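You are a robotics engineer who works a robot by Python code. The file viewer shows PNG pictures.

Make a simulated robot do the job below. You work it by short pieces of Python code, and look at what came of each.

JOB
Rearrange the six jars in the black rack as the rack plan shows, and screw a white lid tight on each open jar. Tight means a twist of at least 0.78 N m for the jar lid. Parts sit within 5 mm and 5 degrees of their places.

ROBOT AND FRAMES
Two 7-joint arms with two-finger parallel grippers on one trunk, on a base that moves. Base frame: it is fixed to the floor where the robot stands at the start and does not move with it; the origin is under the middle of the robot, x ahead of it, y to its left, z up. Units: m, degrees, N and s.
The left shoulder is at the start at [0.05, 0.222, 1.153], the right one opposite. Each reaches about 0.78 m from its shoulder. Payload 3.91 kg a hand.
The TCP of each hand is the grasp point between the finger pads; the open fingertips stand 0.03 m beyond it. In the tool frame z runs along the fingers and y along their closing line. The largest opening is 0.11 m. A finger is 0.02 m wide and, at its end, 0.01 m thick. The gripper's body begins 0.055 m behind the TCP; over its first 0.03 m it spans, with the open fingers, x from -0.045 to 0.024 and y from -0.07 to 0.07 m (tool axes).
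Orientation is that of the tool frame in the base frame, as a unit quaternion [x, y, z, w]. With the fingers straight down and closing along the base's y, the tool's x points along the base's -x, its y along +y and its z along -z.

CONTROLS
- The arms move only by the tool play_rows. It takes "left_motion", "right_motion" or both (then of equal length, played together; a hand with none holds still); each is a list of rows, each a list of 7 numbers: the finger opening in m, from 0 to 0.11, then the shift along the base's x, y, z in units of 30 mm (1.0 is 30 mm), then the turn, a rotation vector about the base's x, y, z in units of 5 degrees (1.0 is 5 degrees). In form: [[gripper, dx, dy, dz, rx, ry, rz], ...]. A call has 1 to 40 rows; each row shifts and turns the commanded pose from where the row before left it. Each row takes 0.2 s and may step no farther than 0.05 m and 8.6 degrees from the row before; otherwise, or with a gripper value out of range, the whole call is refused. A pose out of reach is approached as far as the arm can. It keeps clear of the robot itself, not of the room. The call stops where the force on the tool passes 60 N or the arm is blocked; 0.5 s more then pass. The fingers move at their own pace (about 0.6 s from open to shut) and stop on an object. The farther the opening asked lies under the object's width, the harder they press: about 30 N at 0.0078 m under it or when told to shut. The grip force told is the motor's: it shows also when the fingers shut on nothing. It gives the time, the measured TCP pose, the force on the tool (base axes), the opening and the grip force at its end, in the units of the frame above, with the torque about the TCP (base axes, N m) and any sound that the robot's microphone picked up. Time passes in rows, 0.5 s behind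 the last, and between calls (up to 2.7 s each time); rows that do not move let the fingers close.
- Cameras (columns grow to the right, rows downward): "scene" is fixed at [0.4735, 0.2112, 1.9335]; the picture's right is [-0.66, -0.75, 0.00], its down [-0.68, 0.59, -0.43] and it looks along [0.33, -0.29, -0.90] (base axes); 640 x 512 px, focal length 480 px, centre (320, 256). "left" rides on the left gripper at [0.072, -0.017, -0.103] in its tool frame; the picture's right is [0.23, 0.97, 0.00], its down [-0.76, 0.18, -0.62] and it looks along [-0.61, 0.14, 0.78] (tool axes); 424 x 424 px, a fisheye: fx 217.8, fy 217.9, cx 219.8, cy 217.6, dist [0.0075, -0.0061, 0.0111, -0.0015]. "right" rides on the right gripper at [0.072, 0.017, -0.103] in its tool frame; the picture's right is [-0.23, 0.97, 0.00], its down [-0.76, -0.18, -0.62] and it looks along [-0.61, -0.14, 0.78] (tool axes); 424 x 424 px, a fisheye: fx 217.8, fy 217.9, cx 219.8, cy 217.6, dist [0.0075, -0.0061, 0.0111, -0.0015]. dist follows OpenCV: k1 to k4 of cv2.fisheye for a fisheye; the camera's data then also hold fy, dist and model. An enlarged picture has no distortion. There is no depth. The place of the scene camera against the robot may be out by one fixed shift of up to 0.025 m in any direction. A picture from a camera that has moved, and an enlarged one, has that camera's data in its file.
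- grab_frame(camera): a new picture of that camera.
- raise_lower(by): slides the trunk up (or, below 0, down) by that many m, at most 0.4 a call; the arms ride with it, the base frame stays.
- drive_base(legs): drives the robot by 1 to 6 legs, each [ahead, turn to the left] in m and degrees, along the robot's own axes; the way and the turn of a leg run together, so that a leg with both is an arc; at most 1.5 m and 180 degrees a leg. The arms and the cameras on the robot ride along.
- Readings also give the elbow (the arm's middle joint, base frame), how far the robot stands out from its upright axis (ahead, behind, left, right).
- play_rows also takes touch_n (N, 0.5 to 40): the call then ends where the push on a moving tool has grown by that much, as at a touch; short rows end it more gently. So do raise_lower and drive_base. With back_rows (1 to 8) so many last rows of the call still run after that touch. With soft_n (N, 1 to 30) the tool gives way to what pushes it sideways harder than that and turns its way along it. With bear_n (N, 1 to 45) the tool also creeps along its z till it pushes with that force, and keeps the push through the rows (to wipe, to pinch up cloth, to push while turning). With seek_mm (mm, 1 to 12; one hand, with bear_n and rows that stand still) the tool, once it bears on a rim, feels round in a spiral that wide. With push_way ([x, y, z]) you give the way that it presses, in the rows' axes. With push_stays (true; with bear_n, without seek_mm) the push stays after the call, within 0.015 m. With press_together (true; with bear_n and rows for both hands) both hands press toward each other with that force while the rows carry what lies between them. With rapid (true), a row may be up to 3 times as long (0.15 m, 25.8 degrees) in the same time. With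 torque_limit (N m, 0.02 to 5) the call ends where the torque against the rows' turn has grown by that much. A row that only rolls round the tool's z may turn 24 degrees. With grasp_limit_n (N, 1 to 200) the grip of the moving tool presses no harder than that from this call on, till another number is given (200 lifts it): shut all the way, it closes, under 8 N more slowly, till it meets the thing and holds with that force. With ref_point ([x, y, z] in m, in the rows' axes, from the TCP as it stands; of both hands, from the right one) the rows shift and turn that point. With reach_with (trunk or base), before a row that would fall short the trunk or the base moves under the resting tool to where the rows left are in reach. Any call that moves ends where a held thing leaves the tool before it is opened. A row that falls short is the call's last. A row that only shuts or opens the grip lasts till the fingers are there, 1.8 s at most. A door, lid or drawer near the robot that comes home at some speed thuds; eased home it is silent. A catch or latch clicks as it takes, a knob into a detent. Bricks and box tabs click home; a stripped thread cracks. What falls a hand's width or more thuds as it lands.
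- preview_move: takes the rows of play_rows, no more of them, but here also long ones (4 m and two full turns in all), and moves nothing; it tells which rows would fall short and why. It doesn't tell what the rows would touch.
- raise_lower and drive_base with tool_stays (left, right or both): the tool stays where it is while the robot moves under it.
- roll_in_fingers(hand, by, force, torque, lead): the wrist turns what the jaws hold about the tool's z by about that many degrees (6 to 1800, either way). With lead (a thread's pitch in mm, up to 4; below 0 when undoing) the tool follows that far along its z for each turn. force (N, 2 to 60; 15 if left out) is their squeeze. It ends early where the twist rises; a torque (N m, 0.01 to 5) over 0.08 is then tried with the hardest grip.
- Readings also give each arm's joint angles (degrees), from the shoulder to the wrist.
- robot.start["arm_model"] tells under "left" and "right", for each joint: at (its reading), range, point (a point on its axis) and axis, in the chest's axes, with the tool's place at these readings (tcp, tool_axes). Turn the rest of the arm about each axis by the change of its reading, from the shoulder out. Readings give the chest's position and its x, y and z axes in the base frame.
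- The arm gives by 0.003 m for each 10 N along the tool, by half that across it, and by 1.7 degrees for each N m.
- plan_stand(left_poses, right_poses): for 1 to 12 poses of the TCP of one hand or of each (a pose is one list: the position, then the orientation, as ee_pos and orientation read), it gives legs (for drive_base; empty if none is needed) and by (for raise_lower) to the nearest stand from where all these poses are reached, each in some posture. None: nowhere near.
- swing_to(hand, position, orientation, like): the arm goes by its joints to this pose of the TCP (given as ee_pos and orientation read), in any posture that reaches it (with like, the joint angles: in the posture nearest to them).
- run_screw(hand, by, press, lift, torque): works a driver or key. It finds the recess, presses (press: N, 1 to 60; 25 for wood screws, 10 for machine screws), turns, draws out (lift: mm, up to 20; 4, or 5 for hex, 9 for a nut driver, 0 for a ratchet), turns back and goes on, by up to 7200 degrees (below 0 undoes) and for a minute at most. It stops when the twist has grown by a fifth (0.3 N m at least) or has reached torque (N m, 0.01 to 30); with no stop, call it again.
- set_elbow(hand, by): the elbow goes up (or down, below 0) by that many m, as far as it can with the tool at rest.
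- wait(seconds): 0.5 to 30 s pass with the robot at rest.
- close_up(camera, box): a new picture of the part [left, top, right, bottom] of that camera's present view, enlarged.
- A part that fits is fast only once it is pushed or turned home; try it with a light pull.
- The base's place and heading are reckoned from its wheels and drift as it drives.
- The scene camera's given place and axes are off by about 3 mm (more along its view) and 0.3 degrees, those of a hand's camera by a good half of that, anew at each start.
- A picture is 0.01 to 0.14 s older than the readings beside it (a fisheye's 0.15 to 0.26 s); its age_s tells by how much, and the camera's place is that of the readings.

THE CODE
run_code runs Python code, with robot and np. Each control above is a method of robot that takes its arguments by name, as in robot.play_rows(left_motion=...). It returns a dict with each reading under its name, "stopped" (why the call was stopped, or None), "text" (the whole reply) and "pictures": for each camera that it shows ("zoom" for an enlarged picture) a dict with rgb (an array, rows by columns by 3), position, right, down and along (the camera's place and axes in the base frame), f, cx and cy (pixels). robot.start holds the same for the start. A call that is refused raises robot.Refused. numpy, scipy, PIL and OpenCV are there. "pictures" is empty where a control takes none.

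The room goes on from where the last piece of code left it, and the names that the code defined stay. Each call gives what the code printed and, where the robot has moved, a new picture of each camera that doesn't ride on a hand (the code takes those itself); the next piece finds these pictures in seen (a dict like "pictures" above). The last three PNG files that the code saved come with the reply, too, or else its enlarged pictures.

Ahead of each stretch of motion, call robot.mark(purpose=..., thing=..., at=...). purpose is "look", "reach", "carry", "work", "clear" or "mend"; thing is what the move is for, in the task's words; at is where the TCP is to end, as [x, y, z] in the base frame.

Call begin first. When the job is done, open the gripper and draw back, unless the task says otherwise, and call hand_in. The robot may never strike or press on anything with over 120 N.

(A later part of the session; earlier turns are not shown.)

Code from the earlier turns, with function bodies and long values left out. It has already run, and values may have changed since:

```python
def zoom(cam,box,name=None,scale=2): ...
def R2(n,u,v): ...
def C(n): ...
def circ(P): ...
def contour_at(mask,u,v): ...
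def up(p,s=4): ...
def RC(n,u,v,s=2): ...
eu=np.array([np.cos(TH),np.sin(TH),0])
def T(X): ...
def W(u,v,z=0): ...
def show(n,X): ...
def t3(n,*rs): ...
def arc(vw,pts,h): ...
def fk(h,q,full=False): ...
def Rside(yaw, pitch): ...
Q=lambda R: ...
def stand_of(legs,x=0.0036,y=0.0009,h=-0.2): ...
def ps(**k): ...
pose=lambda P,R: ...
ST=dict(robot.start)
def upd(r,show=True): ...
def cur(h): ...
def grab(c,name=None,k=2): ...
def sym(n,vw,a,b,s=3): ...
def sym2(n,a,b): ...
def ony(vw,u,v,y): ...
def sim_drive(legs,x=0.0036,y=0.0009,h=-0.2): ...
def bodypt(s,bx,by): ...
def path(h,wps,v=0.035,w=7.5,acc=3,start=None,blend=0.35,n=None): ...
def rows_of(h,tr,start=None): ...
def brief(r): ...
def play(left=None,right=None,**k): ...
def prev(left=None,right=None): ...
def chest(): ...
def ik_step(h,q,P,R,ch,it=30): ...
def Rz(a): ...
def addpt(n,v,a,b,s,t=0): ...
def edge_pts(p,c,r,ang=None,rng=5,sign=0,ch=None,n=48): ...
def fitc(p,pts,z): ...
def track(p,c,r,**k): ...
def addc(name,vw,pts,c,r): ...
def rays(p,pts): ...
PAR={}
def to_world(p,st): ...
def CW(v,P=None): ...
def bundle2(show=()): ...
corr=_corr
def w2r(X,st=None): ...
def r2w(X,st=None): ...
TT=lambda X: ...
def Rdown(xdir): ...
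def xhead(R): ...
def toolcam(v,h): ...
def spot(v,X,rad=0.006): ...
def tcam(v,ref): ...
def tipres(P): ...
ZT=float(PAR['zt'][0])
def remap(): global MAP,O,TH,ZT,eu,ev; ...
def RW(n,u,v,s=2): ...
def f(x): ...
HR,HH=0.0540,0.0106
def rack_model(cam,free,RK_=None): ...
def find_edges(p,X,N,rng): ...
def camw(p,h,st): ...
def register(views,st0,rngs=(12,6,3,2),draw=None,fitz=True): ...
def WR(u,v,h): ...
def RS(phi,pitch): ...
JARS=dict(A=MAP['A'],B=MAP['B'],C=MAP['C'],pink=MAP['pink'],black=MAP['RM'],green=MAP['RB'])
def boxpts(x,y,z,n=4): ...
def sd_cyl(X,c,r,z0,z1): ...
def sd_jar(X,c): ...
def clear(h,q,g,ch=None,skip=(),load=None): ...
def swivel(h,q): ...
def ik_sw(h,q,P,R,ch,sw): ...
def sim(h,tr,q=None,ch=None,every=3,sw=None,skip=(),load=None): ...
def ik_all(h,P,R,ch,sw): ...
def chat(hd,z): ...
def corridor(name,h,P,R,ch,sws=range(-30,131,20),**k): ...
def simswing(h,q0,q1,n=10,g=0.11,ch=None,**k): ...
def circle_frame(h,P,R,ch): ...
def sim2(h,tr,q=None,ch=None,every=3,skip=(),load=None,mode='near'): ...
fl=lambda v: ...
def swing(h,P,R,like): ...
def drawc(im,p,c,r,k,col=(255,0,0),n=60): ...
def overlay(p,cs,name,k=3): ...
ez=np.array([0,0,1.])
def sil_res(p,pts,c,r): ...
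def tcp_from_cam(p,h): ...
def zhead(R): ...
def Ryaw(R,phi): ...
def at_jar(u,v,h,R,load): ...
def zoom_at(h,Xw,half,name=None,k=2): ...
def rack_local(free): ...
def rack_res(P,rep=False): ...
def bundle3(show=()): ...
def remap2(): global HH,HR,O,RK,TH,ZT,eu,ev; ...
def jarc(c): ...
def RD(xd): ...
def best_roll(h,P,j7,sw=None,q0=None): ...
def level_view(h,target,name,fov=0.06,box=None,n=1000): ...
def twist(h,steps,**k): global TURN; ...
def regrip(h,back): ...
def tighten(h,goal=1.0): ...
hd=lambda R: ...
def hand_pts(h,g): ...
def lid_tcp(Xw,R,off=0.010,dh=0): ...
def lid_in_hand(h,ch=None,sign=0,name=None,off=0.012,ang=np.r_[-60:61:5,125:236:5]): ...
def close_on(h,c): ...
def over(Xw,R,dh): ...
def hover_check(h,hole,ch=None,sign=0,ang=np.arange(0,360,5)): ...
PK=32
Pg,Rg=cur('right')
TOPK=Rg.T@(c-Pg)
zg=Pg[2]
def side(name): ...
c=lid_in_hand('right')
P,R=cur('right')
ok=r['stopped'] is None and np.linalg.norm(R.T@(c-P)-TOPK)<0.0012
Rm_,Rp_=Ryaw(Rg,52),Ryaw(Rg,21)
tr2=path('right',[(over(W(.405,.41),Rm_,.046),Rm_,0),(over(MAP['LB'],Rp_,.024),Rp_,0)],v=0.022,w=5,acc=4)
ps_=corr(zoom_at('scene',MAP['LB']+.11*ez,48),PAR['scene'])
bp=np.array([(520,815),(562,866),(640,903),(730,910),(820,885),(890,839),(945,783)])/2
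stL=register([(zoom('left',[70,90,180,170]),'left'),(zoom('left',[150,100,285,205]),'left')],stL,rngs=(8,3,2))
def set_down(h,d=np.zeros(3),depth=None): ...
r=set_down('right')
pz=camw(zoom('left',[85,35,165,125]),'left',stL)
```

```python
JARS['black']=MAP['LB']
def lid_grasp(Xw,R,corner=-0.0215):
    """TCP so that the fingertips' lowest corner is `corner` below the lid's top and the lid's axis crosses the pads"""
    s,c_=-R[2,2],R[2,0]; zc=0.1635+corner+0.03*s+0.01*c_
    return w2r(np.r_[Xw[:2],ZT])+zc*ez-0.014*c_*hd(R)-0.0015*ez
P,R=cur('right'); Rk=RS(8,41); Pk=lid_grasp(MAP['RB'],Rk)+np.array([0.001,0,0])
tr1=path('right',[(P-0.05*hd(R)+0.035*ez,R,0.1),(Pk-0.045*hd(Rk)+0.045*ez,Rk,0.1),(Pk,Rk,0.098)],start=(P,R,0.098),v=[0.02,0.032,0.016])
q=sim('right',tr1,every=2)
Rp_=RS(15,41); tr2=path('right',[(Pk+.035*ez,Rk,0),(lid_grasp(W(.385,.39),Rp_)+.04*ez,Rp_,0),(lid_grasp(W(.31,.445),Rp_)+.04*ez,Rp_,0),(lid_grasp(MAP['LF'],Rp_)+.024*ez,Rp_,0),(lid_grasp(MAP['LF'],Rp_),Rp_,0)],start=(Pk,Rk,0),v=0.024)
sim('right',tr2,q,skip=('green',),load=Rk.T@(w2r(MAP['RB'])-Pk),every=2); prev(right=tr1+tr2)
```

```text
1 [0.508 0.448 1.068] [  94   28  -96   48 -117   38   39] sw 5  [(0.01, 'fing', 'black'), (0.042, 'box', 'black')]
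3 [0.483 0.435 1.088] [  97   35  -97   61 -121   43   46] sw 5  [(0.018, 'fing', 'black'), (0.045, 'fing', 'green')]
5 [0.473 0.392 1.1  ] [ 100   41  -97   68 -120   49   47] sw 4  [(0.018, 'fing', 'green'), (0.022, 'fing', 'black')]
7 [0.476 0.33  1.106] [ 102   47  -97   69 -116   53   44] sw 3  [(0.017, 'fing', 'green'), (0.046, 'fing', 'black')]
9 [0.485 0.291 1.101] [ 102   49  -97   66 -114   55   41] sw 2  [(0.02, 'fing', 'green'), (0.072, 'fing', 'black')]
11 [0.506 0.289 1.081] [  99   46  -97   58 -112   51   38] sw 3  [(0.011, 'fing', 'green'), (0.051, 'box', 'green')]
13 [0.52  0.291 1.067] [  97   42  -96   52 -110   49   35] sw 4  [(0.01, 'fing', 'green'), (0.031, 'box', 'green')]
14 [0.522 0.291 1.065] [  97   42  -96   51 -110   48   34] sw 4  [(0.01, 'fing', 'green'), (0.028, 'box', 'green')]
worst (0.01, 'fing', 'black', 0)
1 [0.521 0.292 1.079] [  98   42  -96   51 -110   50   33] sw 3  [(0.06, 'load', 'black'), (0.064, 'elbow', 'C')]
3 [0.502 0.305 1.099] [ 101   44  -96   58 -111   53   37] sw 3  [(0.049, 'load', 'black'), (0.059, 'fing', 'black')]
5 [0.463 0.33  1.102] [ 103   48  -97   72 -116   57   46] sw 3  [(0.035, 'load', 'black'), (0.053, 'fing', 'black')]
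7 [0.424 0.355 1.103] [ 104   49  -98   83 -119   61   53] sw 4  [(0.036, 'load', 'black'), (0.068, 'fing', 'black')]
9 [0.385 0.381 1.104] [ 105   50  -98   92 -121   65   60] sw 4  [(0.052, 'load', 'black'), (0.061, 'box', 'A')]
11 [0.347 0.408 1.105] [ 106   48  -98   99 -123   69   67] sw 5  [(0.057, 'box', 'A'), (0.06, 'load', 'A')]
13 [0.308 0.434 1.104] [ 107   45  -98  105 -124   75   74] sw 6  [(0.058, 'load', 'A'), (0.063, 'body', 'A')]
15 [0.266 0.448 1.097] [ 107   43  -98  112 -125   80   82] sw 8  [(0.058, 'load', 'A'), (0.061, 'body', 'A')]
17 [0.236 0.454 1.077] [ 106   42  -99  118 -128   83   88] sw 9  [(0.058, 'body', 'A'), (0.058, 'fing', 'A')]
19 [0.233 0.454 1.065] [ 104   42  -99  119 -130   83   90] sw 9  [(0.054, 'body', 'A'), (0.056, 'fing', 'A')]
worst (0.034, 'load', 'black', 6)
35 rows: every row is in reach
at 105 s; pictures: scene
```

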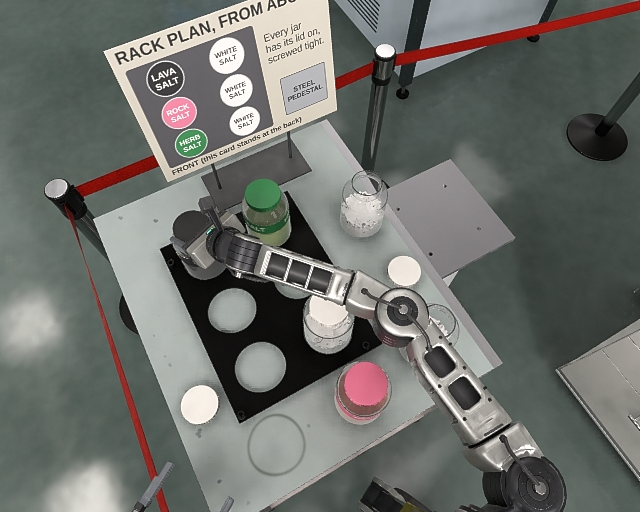

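```python
robot.mark(purpose='clear',thing='lava salt jar',at=fl(P-0.05*hd(R)+0.04*ez))
r=play(right=[(P,R,0.098)])
P,R=cur('right')
tr1=path('right',[(P-0.055*hd(R)+0.042*ez,R,0.1),(Pk-0.05*hd(Rk)+0.045*ez,Rk,0.1),(Pk,Rk,0.098)],v=[0.02,0.032,0.016])
robot.mark(purpose='reach',thing='herb salt jar',at=fl(Pk))
r=play(right=tr1); GRN=[-1,1,0]; c=lid_in_hand('right',ch=GRN,sign=1,name='ov2')
def corner_rel(h,c):
    P,R=cur(h); return (P+R@[-0.01,0,0.03]-c)[2]
print('tip corner below lid top',corner_rel('right',c))
ps_=corr(zoom_at('scene',MAP['LB']+.11*ez,48),PAR['scene']); print('black',track(ps_,MAP['LB']+.1635*ez,.0379,ang=np.arange(-90,91,4))[1]-MAP['LB'])
pz=camw(zoom('left',[135,15,215,110]),'left',stL); overlay(pz,[],'ov',2)
```

```text
t 107.2 stopped None chest [0.1837, 0.18, 1.1553]
  left [0.6018 0.3604 1.0228] T [0.07   0.6549 1.0228] F [-0.2, -0.5, 0.6] M [-0.02, -0.01, -0.01] gap 0.1098 0.0 
     q [66.6, 60.0, -81.3, 106.0, -15.7, 33.7, -93.1] elb T [-0.3066  0.9007  1.0935]
  right [0.9929 0.0648 1.0592] T [0.5166 0.4527 1.0592] F [0.3, 0.0, 0.7] M [0.0, 0.02, 0.02] gap 0.0978 0.0 
     q [92.1, 24.5, -94.8, 40.7, -114.5, 36.1, 34.5] elb T [0.1381 0.2222 1.1652]
  > left_mean force: [-0.07, -0.16, -0.07]
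  > right_mean force: [-0.14, 0.06, -1.1]
  > right joints allow a turn about the tool's z of: [150.0, -210.0]
  > stops so far: 1
t 110.7 stopped None chest [0.1836, 0.18, 1.1554]
  left [0.6017 0.3605 1.023 ] T [0.0698 0.655  1.023 ] F [0.3, -0.7, -0.5] M [-0.01, 0.0, 0.01] gap 0.1098 0.0 
     q [66.6, 60.0, -81.3, 106.0, -15.7, 33.7, -93.1] elb T [-0.3066  0.9007  1.0935]
  right [ 0.9627 -0.0955  1.0631] T [0.5224 0.2897 1.0631] F [0.0, 0.5, 0.0] M [0.0, 0.0, -0.04] gap 0.0978 0.0 
     q [96.0, 41.5, -95.6, 49.3, -110.0, 47.7, 33.1] elb T [0.1275 0.1352 1.1782]
  > right joints allow a turn about the tool's z of: [140.0, -200.0]
  > stops so far: 1
lid: off from plan [-0.0018  0.0021 -0.0044] tool [ 0.0013 -0.002   0.0083] r 0.0364 sd 6e-05 33
tip corner below lid top -0.022676948681848108
black [-0.0021 -0.0005  0.1635]
at 111 s; pictures: scene, ov2.png, ov.png
```

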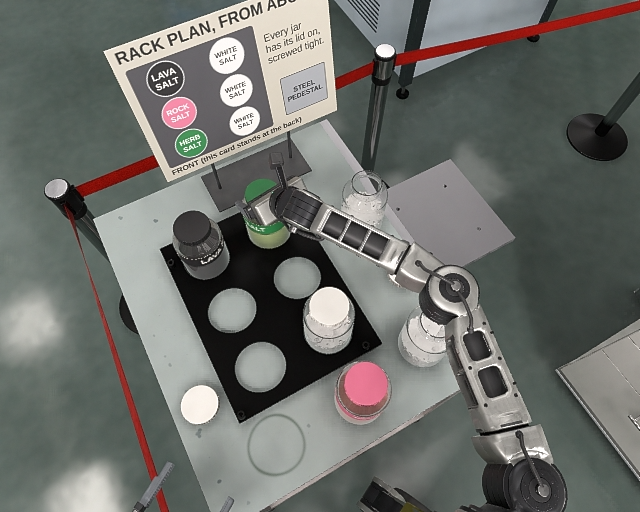

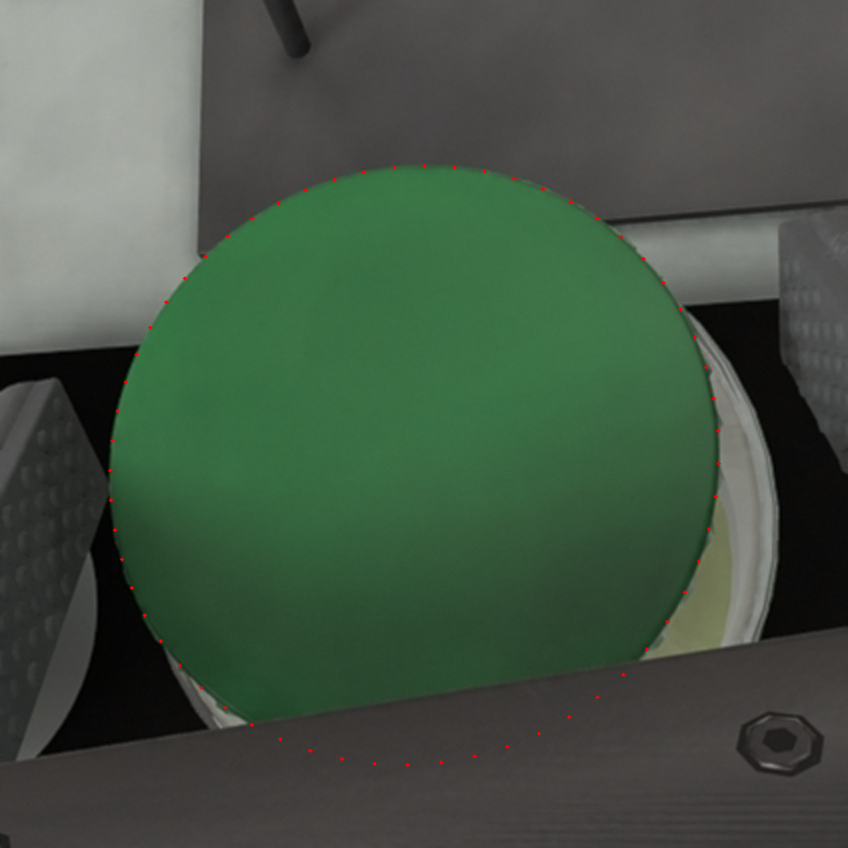

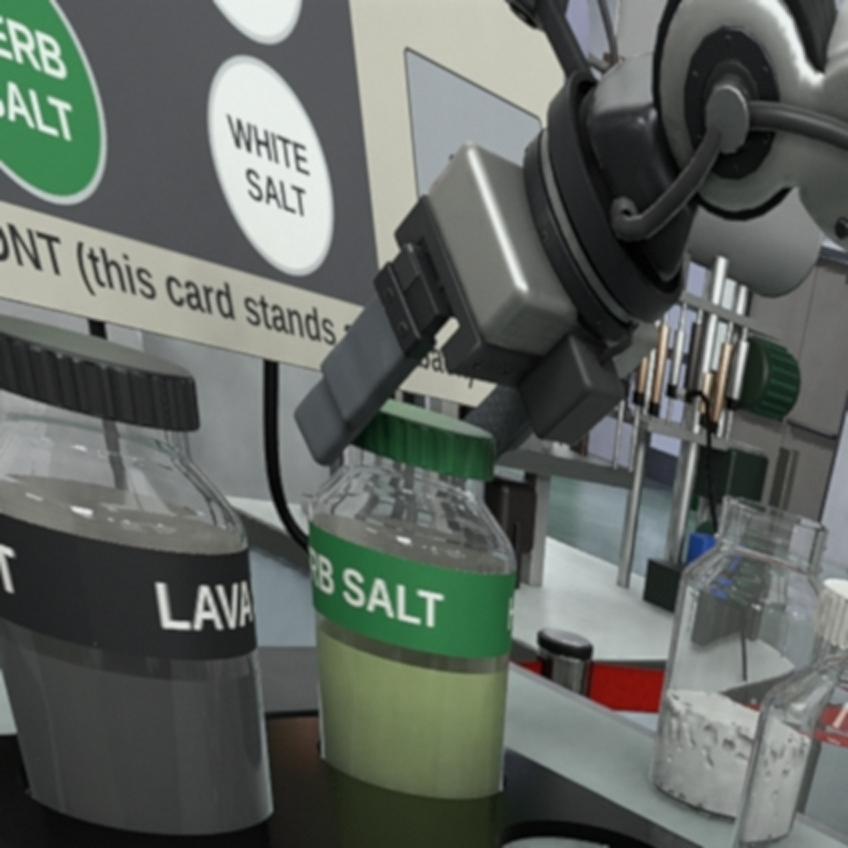

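```python
def pick_lid_jar(h,c,ch,sign,rise=0.03):
    global Pg,Rg,TOPK,zg
    r=close_on(h,c); c=lid_in_hand(h,ch=ch,sign=sign); Pg,Rg=cur(h); TOPK=Rg.T@(c-Pg); zg=Pg[2]
    zs=np.array([.002,.005,.010,.017,.025,.030])*rise/0.03
    r=play(**{h:[(Pg+z*ez,Rg,0) for z in zs]})
    if r['stopped']: return False
    c=lid_in_hand(h,ch=ch,sign=sign); P,R=cur(h); slip=np.linalg.norm(R.T@(c-P)-TOPK); print('slip',round(slip,4))
    return slip<0.0015 and ST[h+'_wrist_force'][2]<-6
robot.mark(purpose='carry',thing='herb salt jar',at=fl(lid_grasp(MAP['LF'],RS(15,41))))
if pick_lid_jar('right',c,GRN,1):
    Rp_=Ryaw(Rg,18)
    tr2=path('right',[(over(W(.385,.375),Rp_,.04),Rp_,0),(over(W(.31,.44),Rp_,.038),Rp_,0),(over(MAP['LF'],Rp_,.023),Rp_,0)],v=0.025,w=5,acc=4)
    sim('right',tr2,skip=('green',),load=Rg.T@(w2r(MAP['RB'])-Pg),every=0)
    if prev(right=tr2):
        r=play(right=tr2); FREE=['LM','RM','RB']
        off=hover_check('right','LF',ch=GRN,sign=1,ang=np.arange(-60,100,4))
        stL=register([(grab('left'),'left'),(zoom('left',[70,90,180,170]),'left'),(zoom('left',[150,100,285,205]),'left')],stL,rngs=(6,3,2))
        rise=cur('right')[0][2]-zg
        pz=camw(zoom('left',[150,25,250,180]),'left',stL); overlay(pz,[(MAP['LF']+(.1635+rise)*ez,.0379),(MAP['LF']+(rise+.002)*ez,.0515),(MAP['LF']+HH*ez,HR)],'ov2',3)
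```

```text
t 111.6 stopped None chest [0.1836, 0.18, 1.1554]
  left [0.6017 0.3604 1.0229] T [0.0699 0.6549 1.0229] F [0.3, -0.4, -0.5] M [0.02, -0.01, -0.04] gap 0.1098 0.1 
     q [66.6, 60.0, -81.3, 106.0, -15.7, 33.7, -93.1] elb T [-0.3066  0.9007  1.0935]
  right [ 0.9654 -0.0937  1.0655] T [0.5246 0.2921 1.0655] F [-0.6, 0.9, 0.0] M [0.0, -0.05, -0.02] gap 0.0745 30.4 
     q [95.9, 41.1, -95.6, 48.9, -110.0, 47.7, 33.1] elb T [0.1274 0.1376 1.1764]
  > right joints allow a turn about the tool's z of: [140.0, -200.0]
  > stops so far: 1
lid: off from plan [-0.0026  0.0003 -0.0039] tool [ 0.0012 -0.0001  0.0076] r 0.0366 sd 7e-05 33
t 113.3 stopped None chest [0.1846, 0.1796, 1.1553]
  left [0.6022 0.3607 1.0232] T [0.0703 0.6553 1.0232] F [0.3, -0.8, 0.3] M [0.02, -0.01, 0.02] gap 0.1098 0.1 
     q [66.7, 60.0, -81.3, 106.0, -15.7, 33.7, -93.1] elb T [-0.3066  0.9007  1.0935]
  right [ 0.965  -0.0929  1.093 ] T [0.5241 0.2927 1.093 ] F [0.3, 0.2, -10.1] M [0.03, 0.04, -0.01] gap 0.0745 30.1 
     q [98.7, 40.5, -94.5, 47.9, -108.8, 51.0, 30.7] elb T [0.1239 0.138  1.1913]
  > right joints allow a turn about the tool's z of: [140.0, -200.0]
  > stops so far: 1
lid: off from plan [-0.0026  0.0003 -0.004 ] tool [ 0.0011 -0.0001  0.0076] r 0.0365 sd 5e-05 33
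slip 0.0001
worst (0.04, 'load', 'black', 4)
18 rows: every row is in reach
t 118.0 stopped None chest [0.1843, 0.1799, 1.1552]
  left [0.6019 0.3609 1.0233] T [0.0699 0.6554 1.0233] F [-0.7, 0.1, -0.3] M [0.01, 0.01, 0.01] gap 0.1098 0.2 
     q [66.7, 60.0, -81.3, 106.0, -15.7, 33.7, -93.1] elb T [-0.3066  0.9007  1.0935]
  right [0.7205 0.1284 1.0909] T [0.2368 0.4548 1.0909] F [-0.3, -0.4, -9.3] M [0.03, 0.06, -0.01] gap 0.0745 29.8 
     q [106.3, 43.2, -96.7, 117.2, -126.2, 81.3, 83.9] elb T [0.1168 0.1226 1.2161]
  > right joints allow a turn about the tool's z of: [130.0, -280.0]
  > stops so far: 1
lid: off from plan [-0.0025 -0.0001 -0.0042] tool [ 0.001  -0.0001  0.0078] r 0.0365 sd 0.0001 33
rise 0.0254 kin off [-0.     -0.0001] scene off [ 0.0009 -0.0003] r 0.0375 sd 0.00019 tilt [0.1602 0.0279]
reg [ 0.0005  0.0079  0.0074 -0.0014] +- [0.0002 0.0002 0.0006 0.0002] n 287 inl 232 med 0.34
at 118 s; pictures: scene, ov.png, ov2.png
```

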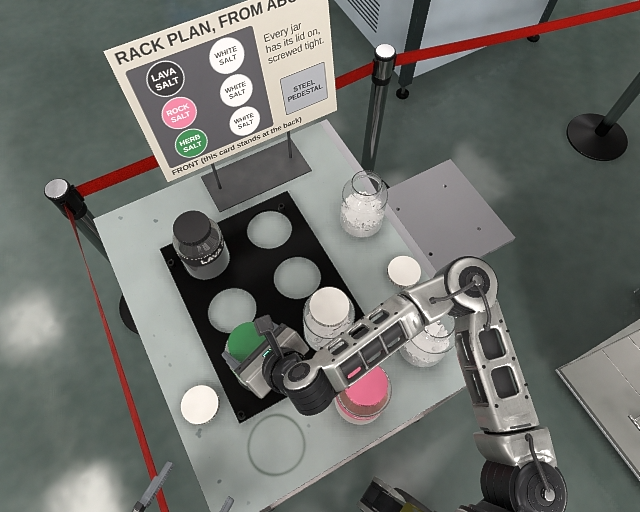

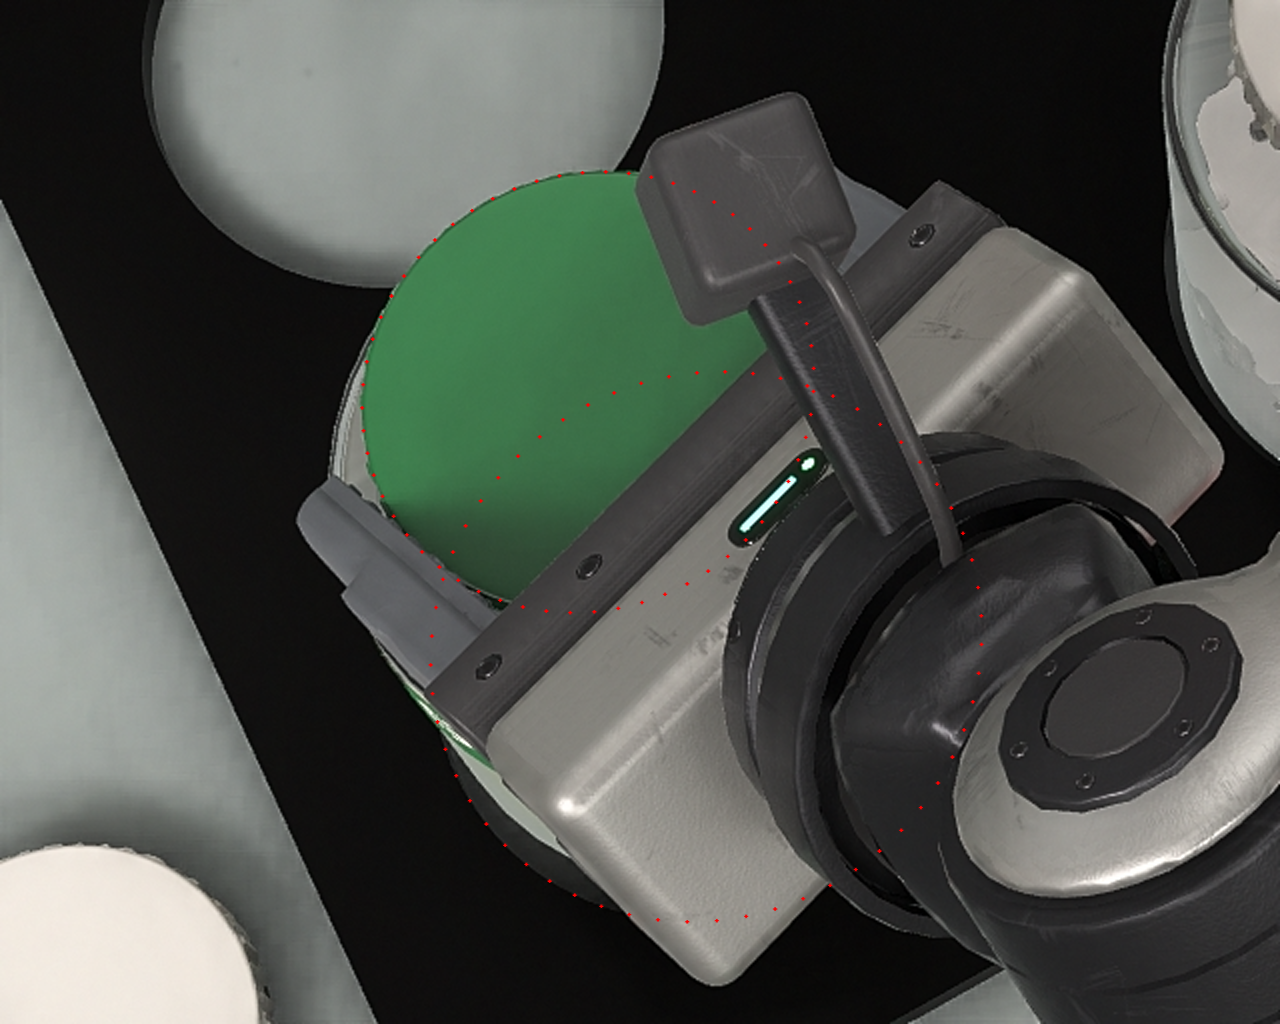

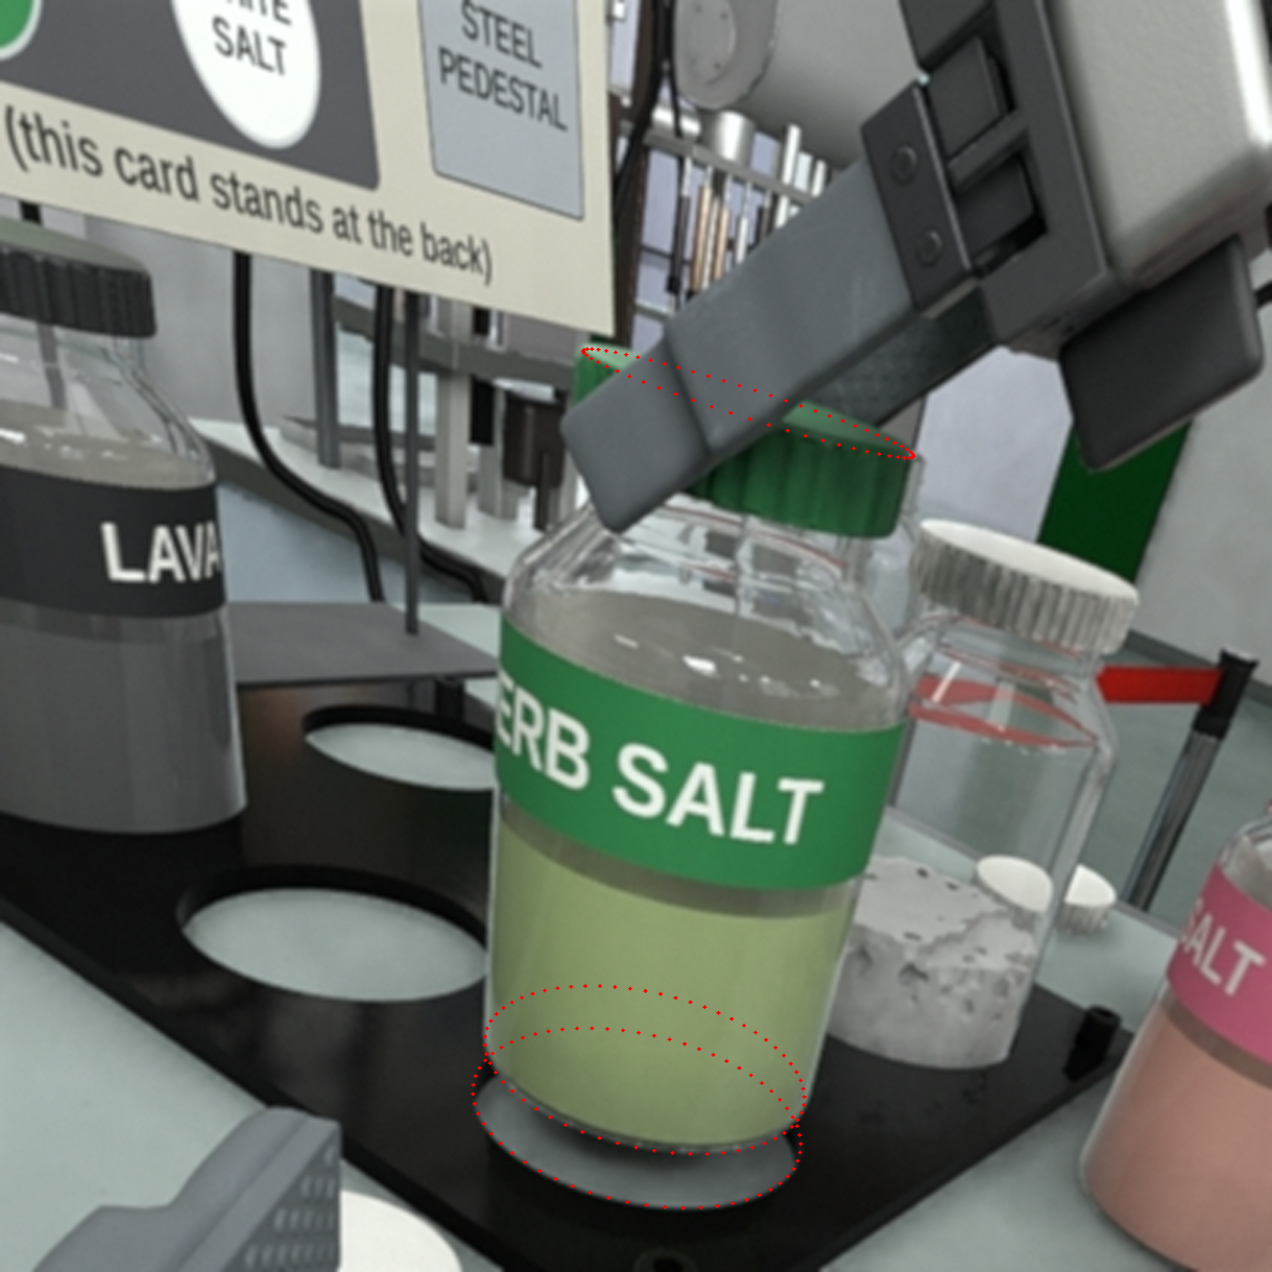

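```python
r=set_down('right'); JARS['green']=MAP['LF']
PNK=[1,-1,0]; x=track(C('d'),MAP['pink']+.1635*ez,.0375,ch=[1,0,0],sign=1,ang=np.arange(-190,30,5)); print(x[1:],MAP['pink'])
x2=track(CW('Ru'),MAP['pink']+.1635*ez,.0375,ch=PNK,sign=1,rng=5); print(x2[1:])
MAP['pink']=JARS['pink']=np.r_[x[1][:2],ZT]
P,R=cur('right'); Rk=RS(100,58); Pk=lid_grasp(MAP['pink'],Rk)
tr1=path('right',[(P-0.03*hd(R)+0.05*ez,Ryaw(R,25),0.1),(Pk-0.01*hd(Rk)+0.055*ez,Rk,0.1),(Pk,Rk,0.098)],start=(P,R,0.098),v=[0.02,0.032,0.016])
q=sim('right',tr1,every=2)
Rp_=RS(50,58); tr2=path('right',[(Pk+.19*ez,Rk,0),(lid_grasp(MAP['LM'],Rp_)+.19*ez,Rp_,0),(lid_grasp(MAP['LM'],Rp_),Rp_,0)],start=(Pk,Rk,0),v=0.04)
sim('right',tr2,q,skip=('pink',),load=Rk.T@(w2r(MAP['pink'])-Pk),every=2); prev(right=(tr1+tr2)[::2])
```

```text
t 120.2 stopped stopped in row 7 (right hand): the force on the tool changed by as much as was asked; the commanded pose now lies on the row's line, as far along as the tool got chest [0.1841, 0.1799, 1.1552]
  left [0.6017 0.3609 1.0231] T [0.0697 0.6554 1.0231] F [-0.6, -0.6, -0.2] M [0.04, 0.03, -0.01] gap 0.1098 0.0 
     q [66.6, 60.0, -81.3, 106.0, -15.7, 33.7, -93.1] elb T [-0.3066  0.9007  1.0935]
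  right [0.7206 0.1277 1.0636] T [0.2371 0.4541 1.0636] F [0.6, 0.1, -6.1] M [0.08, -0.09, -0.01] gap 0.0745 30.0 
     q [103.0, 43.4, -98.2, 118.3, -130.7, 80.3, 86.5] elb T [0.1187 0.1217 1.206 ]
  > right joints allow a turn about the tool's z of: [120.0, -280.0]
  > stops so far: 1
  > stopped in row 7 (right hand): the force on the tool changed by as much as was asked; the commanded pose now lies on the row's line, as far along as the tool got
height over grasp height -0.0019
(array([0.5404, 0.0222, 1.06  ]), np.float64(0.037515151074716334), np.float64(0.00047907014811987444)) [0.5411 0.0227 0.8965]
(array([0.5405, 0.0218, 1.06  ]), np.float64(0.038131856479538206), np.float64(0.0002455972856065929))
1 [0.231 0.452 1.075] [ 104   45  -97  120 -129   80   85] sw 7  [(0.01, 'fing', 'green'), (0.037, 'box', 'green')]
3 [0.213 0.444 1.103] [ 108   48  -95  124 -123   79   79] sw 6  [(0.019, 'fing', 'green'), (0.057, 'fing', 'A')]
5 [0.191 0.422 1.115] [ 110   57  -92  129 -115   73   65] sw 3  [(0.039, 'fing', 'green'), (0.056, 'fing', 'A')]
7 [0.168 0.393 1.117] [ 112   67  -91  132 -101   67   43] sw -1  [(0.045, 'fing', 'A'), (0.053, 'box', 'pink')]
9 [0.145 0.363 1.119] [113  76 -89 132 -85  66  19] sw -5  [(0.041, 'fing', 'A'), (0.055, 'fing', 'pink')]
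11 [0.122 0.333 1.121] [113  82 -87 130 -70  71  -4] sw -9  [(0.028, 'fing', 'pink'), (0.044, 'fing', 'A')]
13 [0.1   0.305 1.121] [113  85 -86 128 -59  79 -21] sw -12  [(0.028, 'fing', 'pink'), (0.056, 'fing', 'A')]
15 [0.088 0.294 1.106] [112  87 -87 129 -57  81 -29] sw -11  [(0.017, 'fing', 'pink'), (0.06, 'fing', 'A')]
17 [0.087 0.298 1.078] [109  88 -89 131 -60  76 -31] sw -8  [(0.011, 'fing', 'pink'), (0.047, 'box', 'pink')]
19 [0.087 0.3   1.068] [108  88 -91 132 -62  75 -31] sw -7  [(0.01, 'fing', 'pink'), (0.037, 'box', 'pink')]
worst (0.01, 'fing', 'green', 0)
1 [0.087 0.3   1.095] [111  87 -88 130 -58  78 -29] sw -10  [(0.055, 'load', 'A'), (0.059, 'fing', 'A')]
3 [0.087 0.3   1.167] [118  80 -81 123 -51  88 -24] sw -16  [(0.055, 'load', 'A'), (0.078, 'load', 'C')]
5 [0.095 0.304 1.237] [124  72 -78 111 -47  96 -19] sw -21  [(0.06, 'load', 'A'), (0.095, 'load', 'C')]
7 [0.146 0.331 1.258] [124  64 -80 100 -54  95 -15] sw -18  [(0.03, 'load', 'A'), (0.068, 'load', 'green')]
9 [0.217 0.367 1.258] [123  54 -84  88 -63  91 -11] sw -12  [(0.025, 'load', 'green'), (0.025, 'load', 'A')]
11 [0.287 0.403 1.258] [121  44 -88  72 -70  87  -8] sw -7  [(0.025, 'load', 'green'), (0.044, 'load', 'A')]
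13 [0.354 0.437 1.254] [119  30 -91  51 -75  85  -7] sw -2  [(0.033, 'load', 'green'), (0.086, 'load', 'black')]
15 [0.382 0.451 1.206] [114  28 -93  49 -77  78  -4] sw 1  [(0.045, 'load', 'black'), (0.046, 'load', 'green')]
17 [0.382 0.451 1.128] [108  34 -95  61 -80  69   1] sw 3  [(0.04, 'load', 'black'), (0.042, 'load', 'green')]
19 [0.382 0.451 1.075] [103  37 -97  66 -83  63   3] sw 5  [(0.04, 'load', 'black'), (0.042, 'load', 'green')]
20 [0.382 0.451 1.068] [102  37 -97  66 -83  62   3] sw 5  [(0.04, 'load', 'black'), (0.041, 'body', 'green')]
worst (0.025, 'load', 'A', 8)
21 rows: every row is in reach
at 120 s; pictures: scene
```

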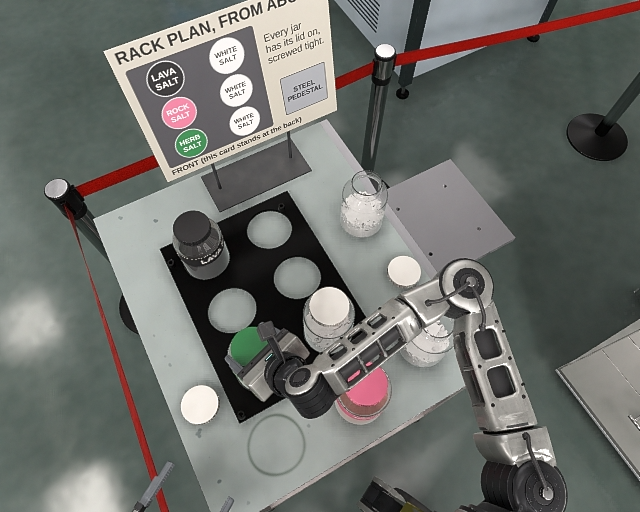

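```python
robot.mark(purpose='clear',thing='herb salt jar',at=fl(P-0.03*hd(R)+0.05*ez))
r=play(right=[(P,R,0.098)]); P,R=cur('right')
tr1=path('right',[(P-0.03*hd(R)+0.05*ez,Ryaw(R,25),0.1),(Pk-0.01*hd(Rk)+0.055*ez,Rk,0.1),(Pk,Rk,0.098)],v=[0.02,0.032,0.016])
robot.mark(purpose='reach',thing='rock salt jar',at=fl(Pk))
r=play(right=tr1); c=lid_in_hand('right',ch=PNK,sign=1,name='ov2'); print('tip corner below lid top',corner_rel('right',c))
ps_=corr(zoom_at('scene',MAP['LF']+.11*ez,48),PAR['scene']); print('green',track(ps_,MAP['LF']+.1635*ez,.0379,ch=GRN,sign=1,ang=np.arange(-90,91,4))[1]-MAP['LF'])
```

```text
t 121.3 stopped None chest [0.1836, 0.18, 1.1552]
  left [0.6028 0.3602 1.0226] T [0.071  0.655  1.0226] F [-0.2, -0.1, 0.3] M [0.03, 0.0, 0.01] gap 0.1098 0.0 
     q [66.6, 60.0, -81.3, 106.0, -15.7, 33.7, -93.1] elb T [-0.3066  0.9007  1.0935]
  right [0.7207 0.1277 1.0635] T [0.2372 0.4541 1.0635] F [-0.5, 0.4, 0.2] M [0.03, 0.0, -0.01] gap 0.0976 0.0 
     q [102.9, 43.5, -98.2, 118.2, -130.7, 80.2, 86.4] elb T [0.1222 0.1234 1.2031]
  > left_mean force: [-0.04, -0.09, 0.09]
  > right_mean force: [0.26, 0.04, -1.25]
  > right joints allow a turn about the tool's z of: [120.0, -280.0]
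  > stops so far: 1
t 125.6 stopped None chest [0.1836, 0.18, 1.1552]
  left [0.6029 0.3602 1.0228] T [0.0711 0.655  1.0228] F [0.0, -0.3, 0.0] M [0.02, -0.01, 0.01] gap 0.1098 0.1 
     q [66.7, 60.0, -81.4, 106.0, -15.7, 33.7, -93.0] elb T [-0.3066  0.9007  1.0935]
  right [0.5405 0.0109 1.0676] T [0.0871 0.3005 1.0676] F [0.4, 0.0, 0.0] M [-0.02, -0.01, 0.0] gap 0.0976 0.0 
     q [101.5, 87.9, -84.6, 131.4, -61.7, 74.9, -31.4] elb T [-0.0122 -0.0551  1.165 ]
  > right joints allow a turn about the tool's z of: [200.0, -140.0]
  > stops so far: 1
lid: off from plan [-0.0008  0.0026 -0.0067] tool [ 0.0027 -0.001   0.0125] r 0.0359 sd 0.00018 40
tip corner below lid top -0.021578513036936586
green [-0.0008 -0.0003  0.1635]
at 126 s; pictures: scene, ov2.png
```

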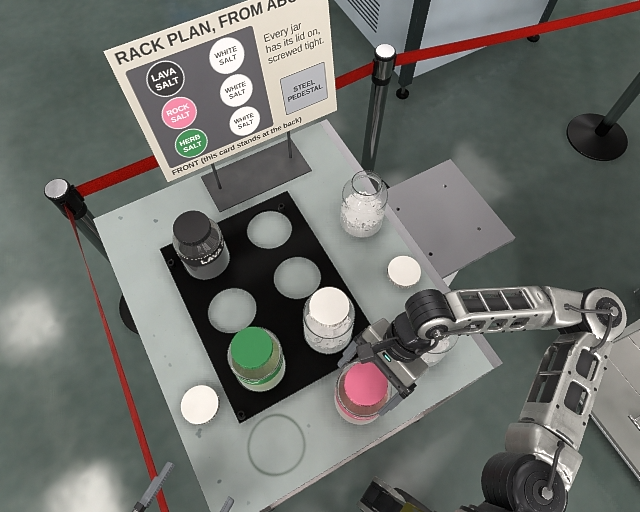

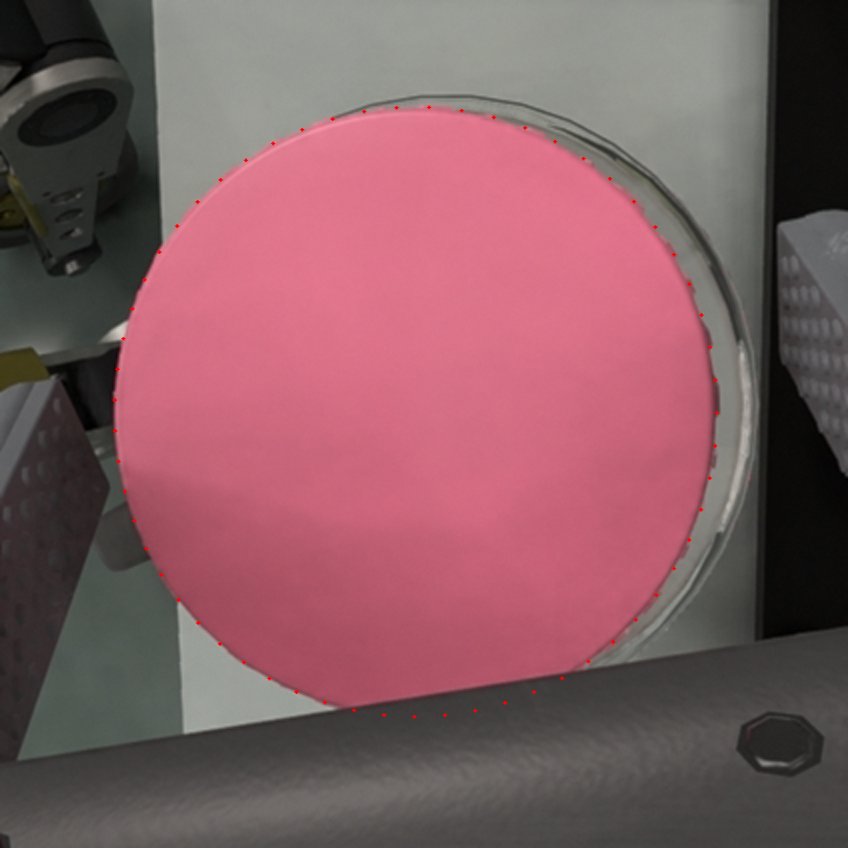

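```python
robot.mark(purpose='carry',thing='rock salt jar',at=fl(lid_grasp(MAP['LM'],RS(50,58))))
if pick_lid_jar('right',c,PNK,1,rise=0.02):
    P,R=cur('right'); Rp_=Ryaw(Rg,55)
    tr2=path('right',[(Pg+.19*ez+0.01*eu,Rg,0),(over(MAP['LM'],Rp_,.19),Rp_,0),(over(MAP['LM'],Rp_,.023),Rp_,0)],v=0.03,w=5,acc=4)
    sim('right',tr2,skip=('pink',),load=Rg.T@(w2r(MAP['pink'])-Pg),every=0)
    if prev(right=tr2):
        r=play(right=tr2); FREE=['RM','RB']
        off=hover_check('right','LM',ch=PNK,sign=1,ang=np.arange(-20,150,4))
        stL=register([(grab('left'),'left'),(zoom('left',[70,90,180,170]),'left'),(zoom('left',[150,100,285,205]),'left')],stL,rngs=(6,3,2))
        rise=cur('right')[0][2]-zg
        pz=camw(zoom('left',[105,30,195,150]),'left',stL); overlay(pz,[(MAP['LM']+(.1635+rise)*ez,.0379),(MAP['LM']+(rise+.002)*ez,.0515),(MAP['LM']+HH*ez,HR)],'ov2',3)
```

```text
t 126.6 stopped None chest [0.1836, 0.18, 1.1552]
  left [0.6028 0.3602 1.0228] T [0.071  0.655  1.0228] F [0.0, -0.3, 0.8] M [0.03, -0.01, 0.02] gap 0.1098 0.0 
     q [66.7, 60.0, -81.3, 106.0, -15.7, 33.7, -93.1] elb T [-0.3066  0.9007  1.0935]
  right [0.539  0.0112 1.0679] T [0.0856 0.3005 1.0679] F [-0.5, -0.3, -0.6] M [-0.05, 0.04, 0.01] gap 0.0751 30.5 
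     q [101.5, 88.1, -84.5, 131.7, -61.6, 74.9, -31.3] elb T [-0.0157 -0.0545  1.162 ]
  > right joints allow a turn about the tool's z of: [200.0, -140.0]
  > stops so far: 1
lid: off from plan [ 0.0001  0.002  -0.0051] tool [0.0031 0.     0.0109] r 0.0363 sd 0.00018 39
t 128.4 stopped None chest [0.1841, 0.1797, 1.1552]
  left [0.6032 0.3601 1.0226] T [0.0714 0.6549 1.0226] F [-0.1, 0.3, -0.5] M [0.02, 0.01, 0.02] gap 0.1098 0.1 
     q [66.7, 60.0, -81.4, 106.0, -15.7, 33.7, -93.0] elb T [-0.3066  0.9007  1.0935]
  right [0.5389 0.0102 1.0868] T [0.0857 0.2995 1.0868] F [0.1, -0.5, -9.7] M [-0.09, -0.01, 0.01] gap 0.0751 29.7 
     q [103.3, 86.8, -81.8, 130.3, -59.2, 78.0, -29.7] elb T [-0.0069 -0.0502  1.1664]
  > right joints allow a turn about the tool's z of: [200.0, -140.0]
  > stops so far: 1
lid: off from plan [ 0.0001  0.0021 -0.005 ] tool [0.0031 0.     0.0108] r 0.0363 sd 0.00018 39
slip 0.0001
worst (0.025, 'load', 'A', 10)
27 rows: every row is in reach
t 135.0 stopped None chest [0.1845, 0.1799, 1.1555]
  left [0.602  0.3603 1.0231] T [0.0702 0.6549 1.0231] F [0.0, -1.0, 0.4] M [-0.01, -0.03, -0.02] gap 0.1098 0.1 
     q [66.6, 60.0, -81.3, 106.0, -15.7, 33.7, -93.1] elb T [-0.3066  0.9007  1.0935]
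  right [0.8618 0.0915 1.0938] T [0.3828 0.4499 1.0938] F [0.5, 0.5, -10.1] M [-0.06, 0.07, -0.02] gap 0.0751 29.8 
     q [103.6, 35.8, -95.1, 61.9, -79.2, 65.9, -4.7] elb T [0.1293 0.1618 1.2144]
  > right joints allow a turn about the tool's z of: [180.0, -160.0]
  > stops so far: 1
lid: off from plan [ 0.0014  0.0013 -0.0051] tool [ 0.003  -0.      0.0108] r 0.0363 sd 0.00017 39
rise 0.0259 kin off [ 0.0002 -0.0003] scene off [-0.002  -0.0007] r 0.0406 sd 0.00035 tilt [-0.0534  0.2571]
reg [ 0.0006  0.0083  0.008  -0.001 ] +- [0.0002 0.0003 0.0007 0.0002] n 172 inl 136 med 0.26
at 135 s; pictures: scene, ov.png, ov2.png
```

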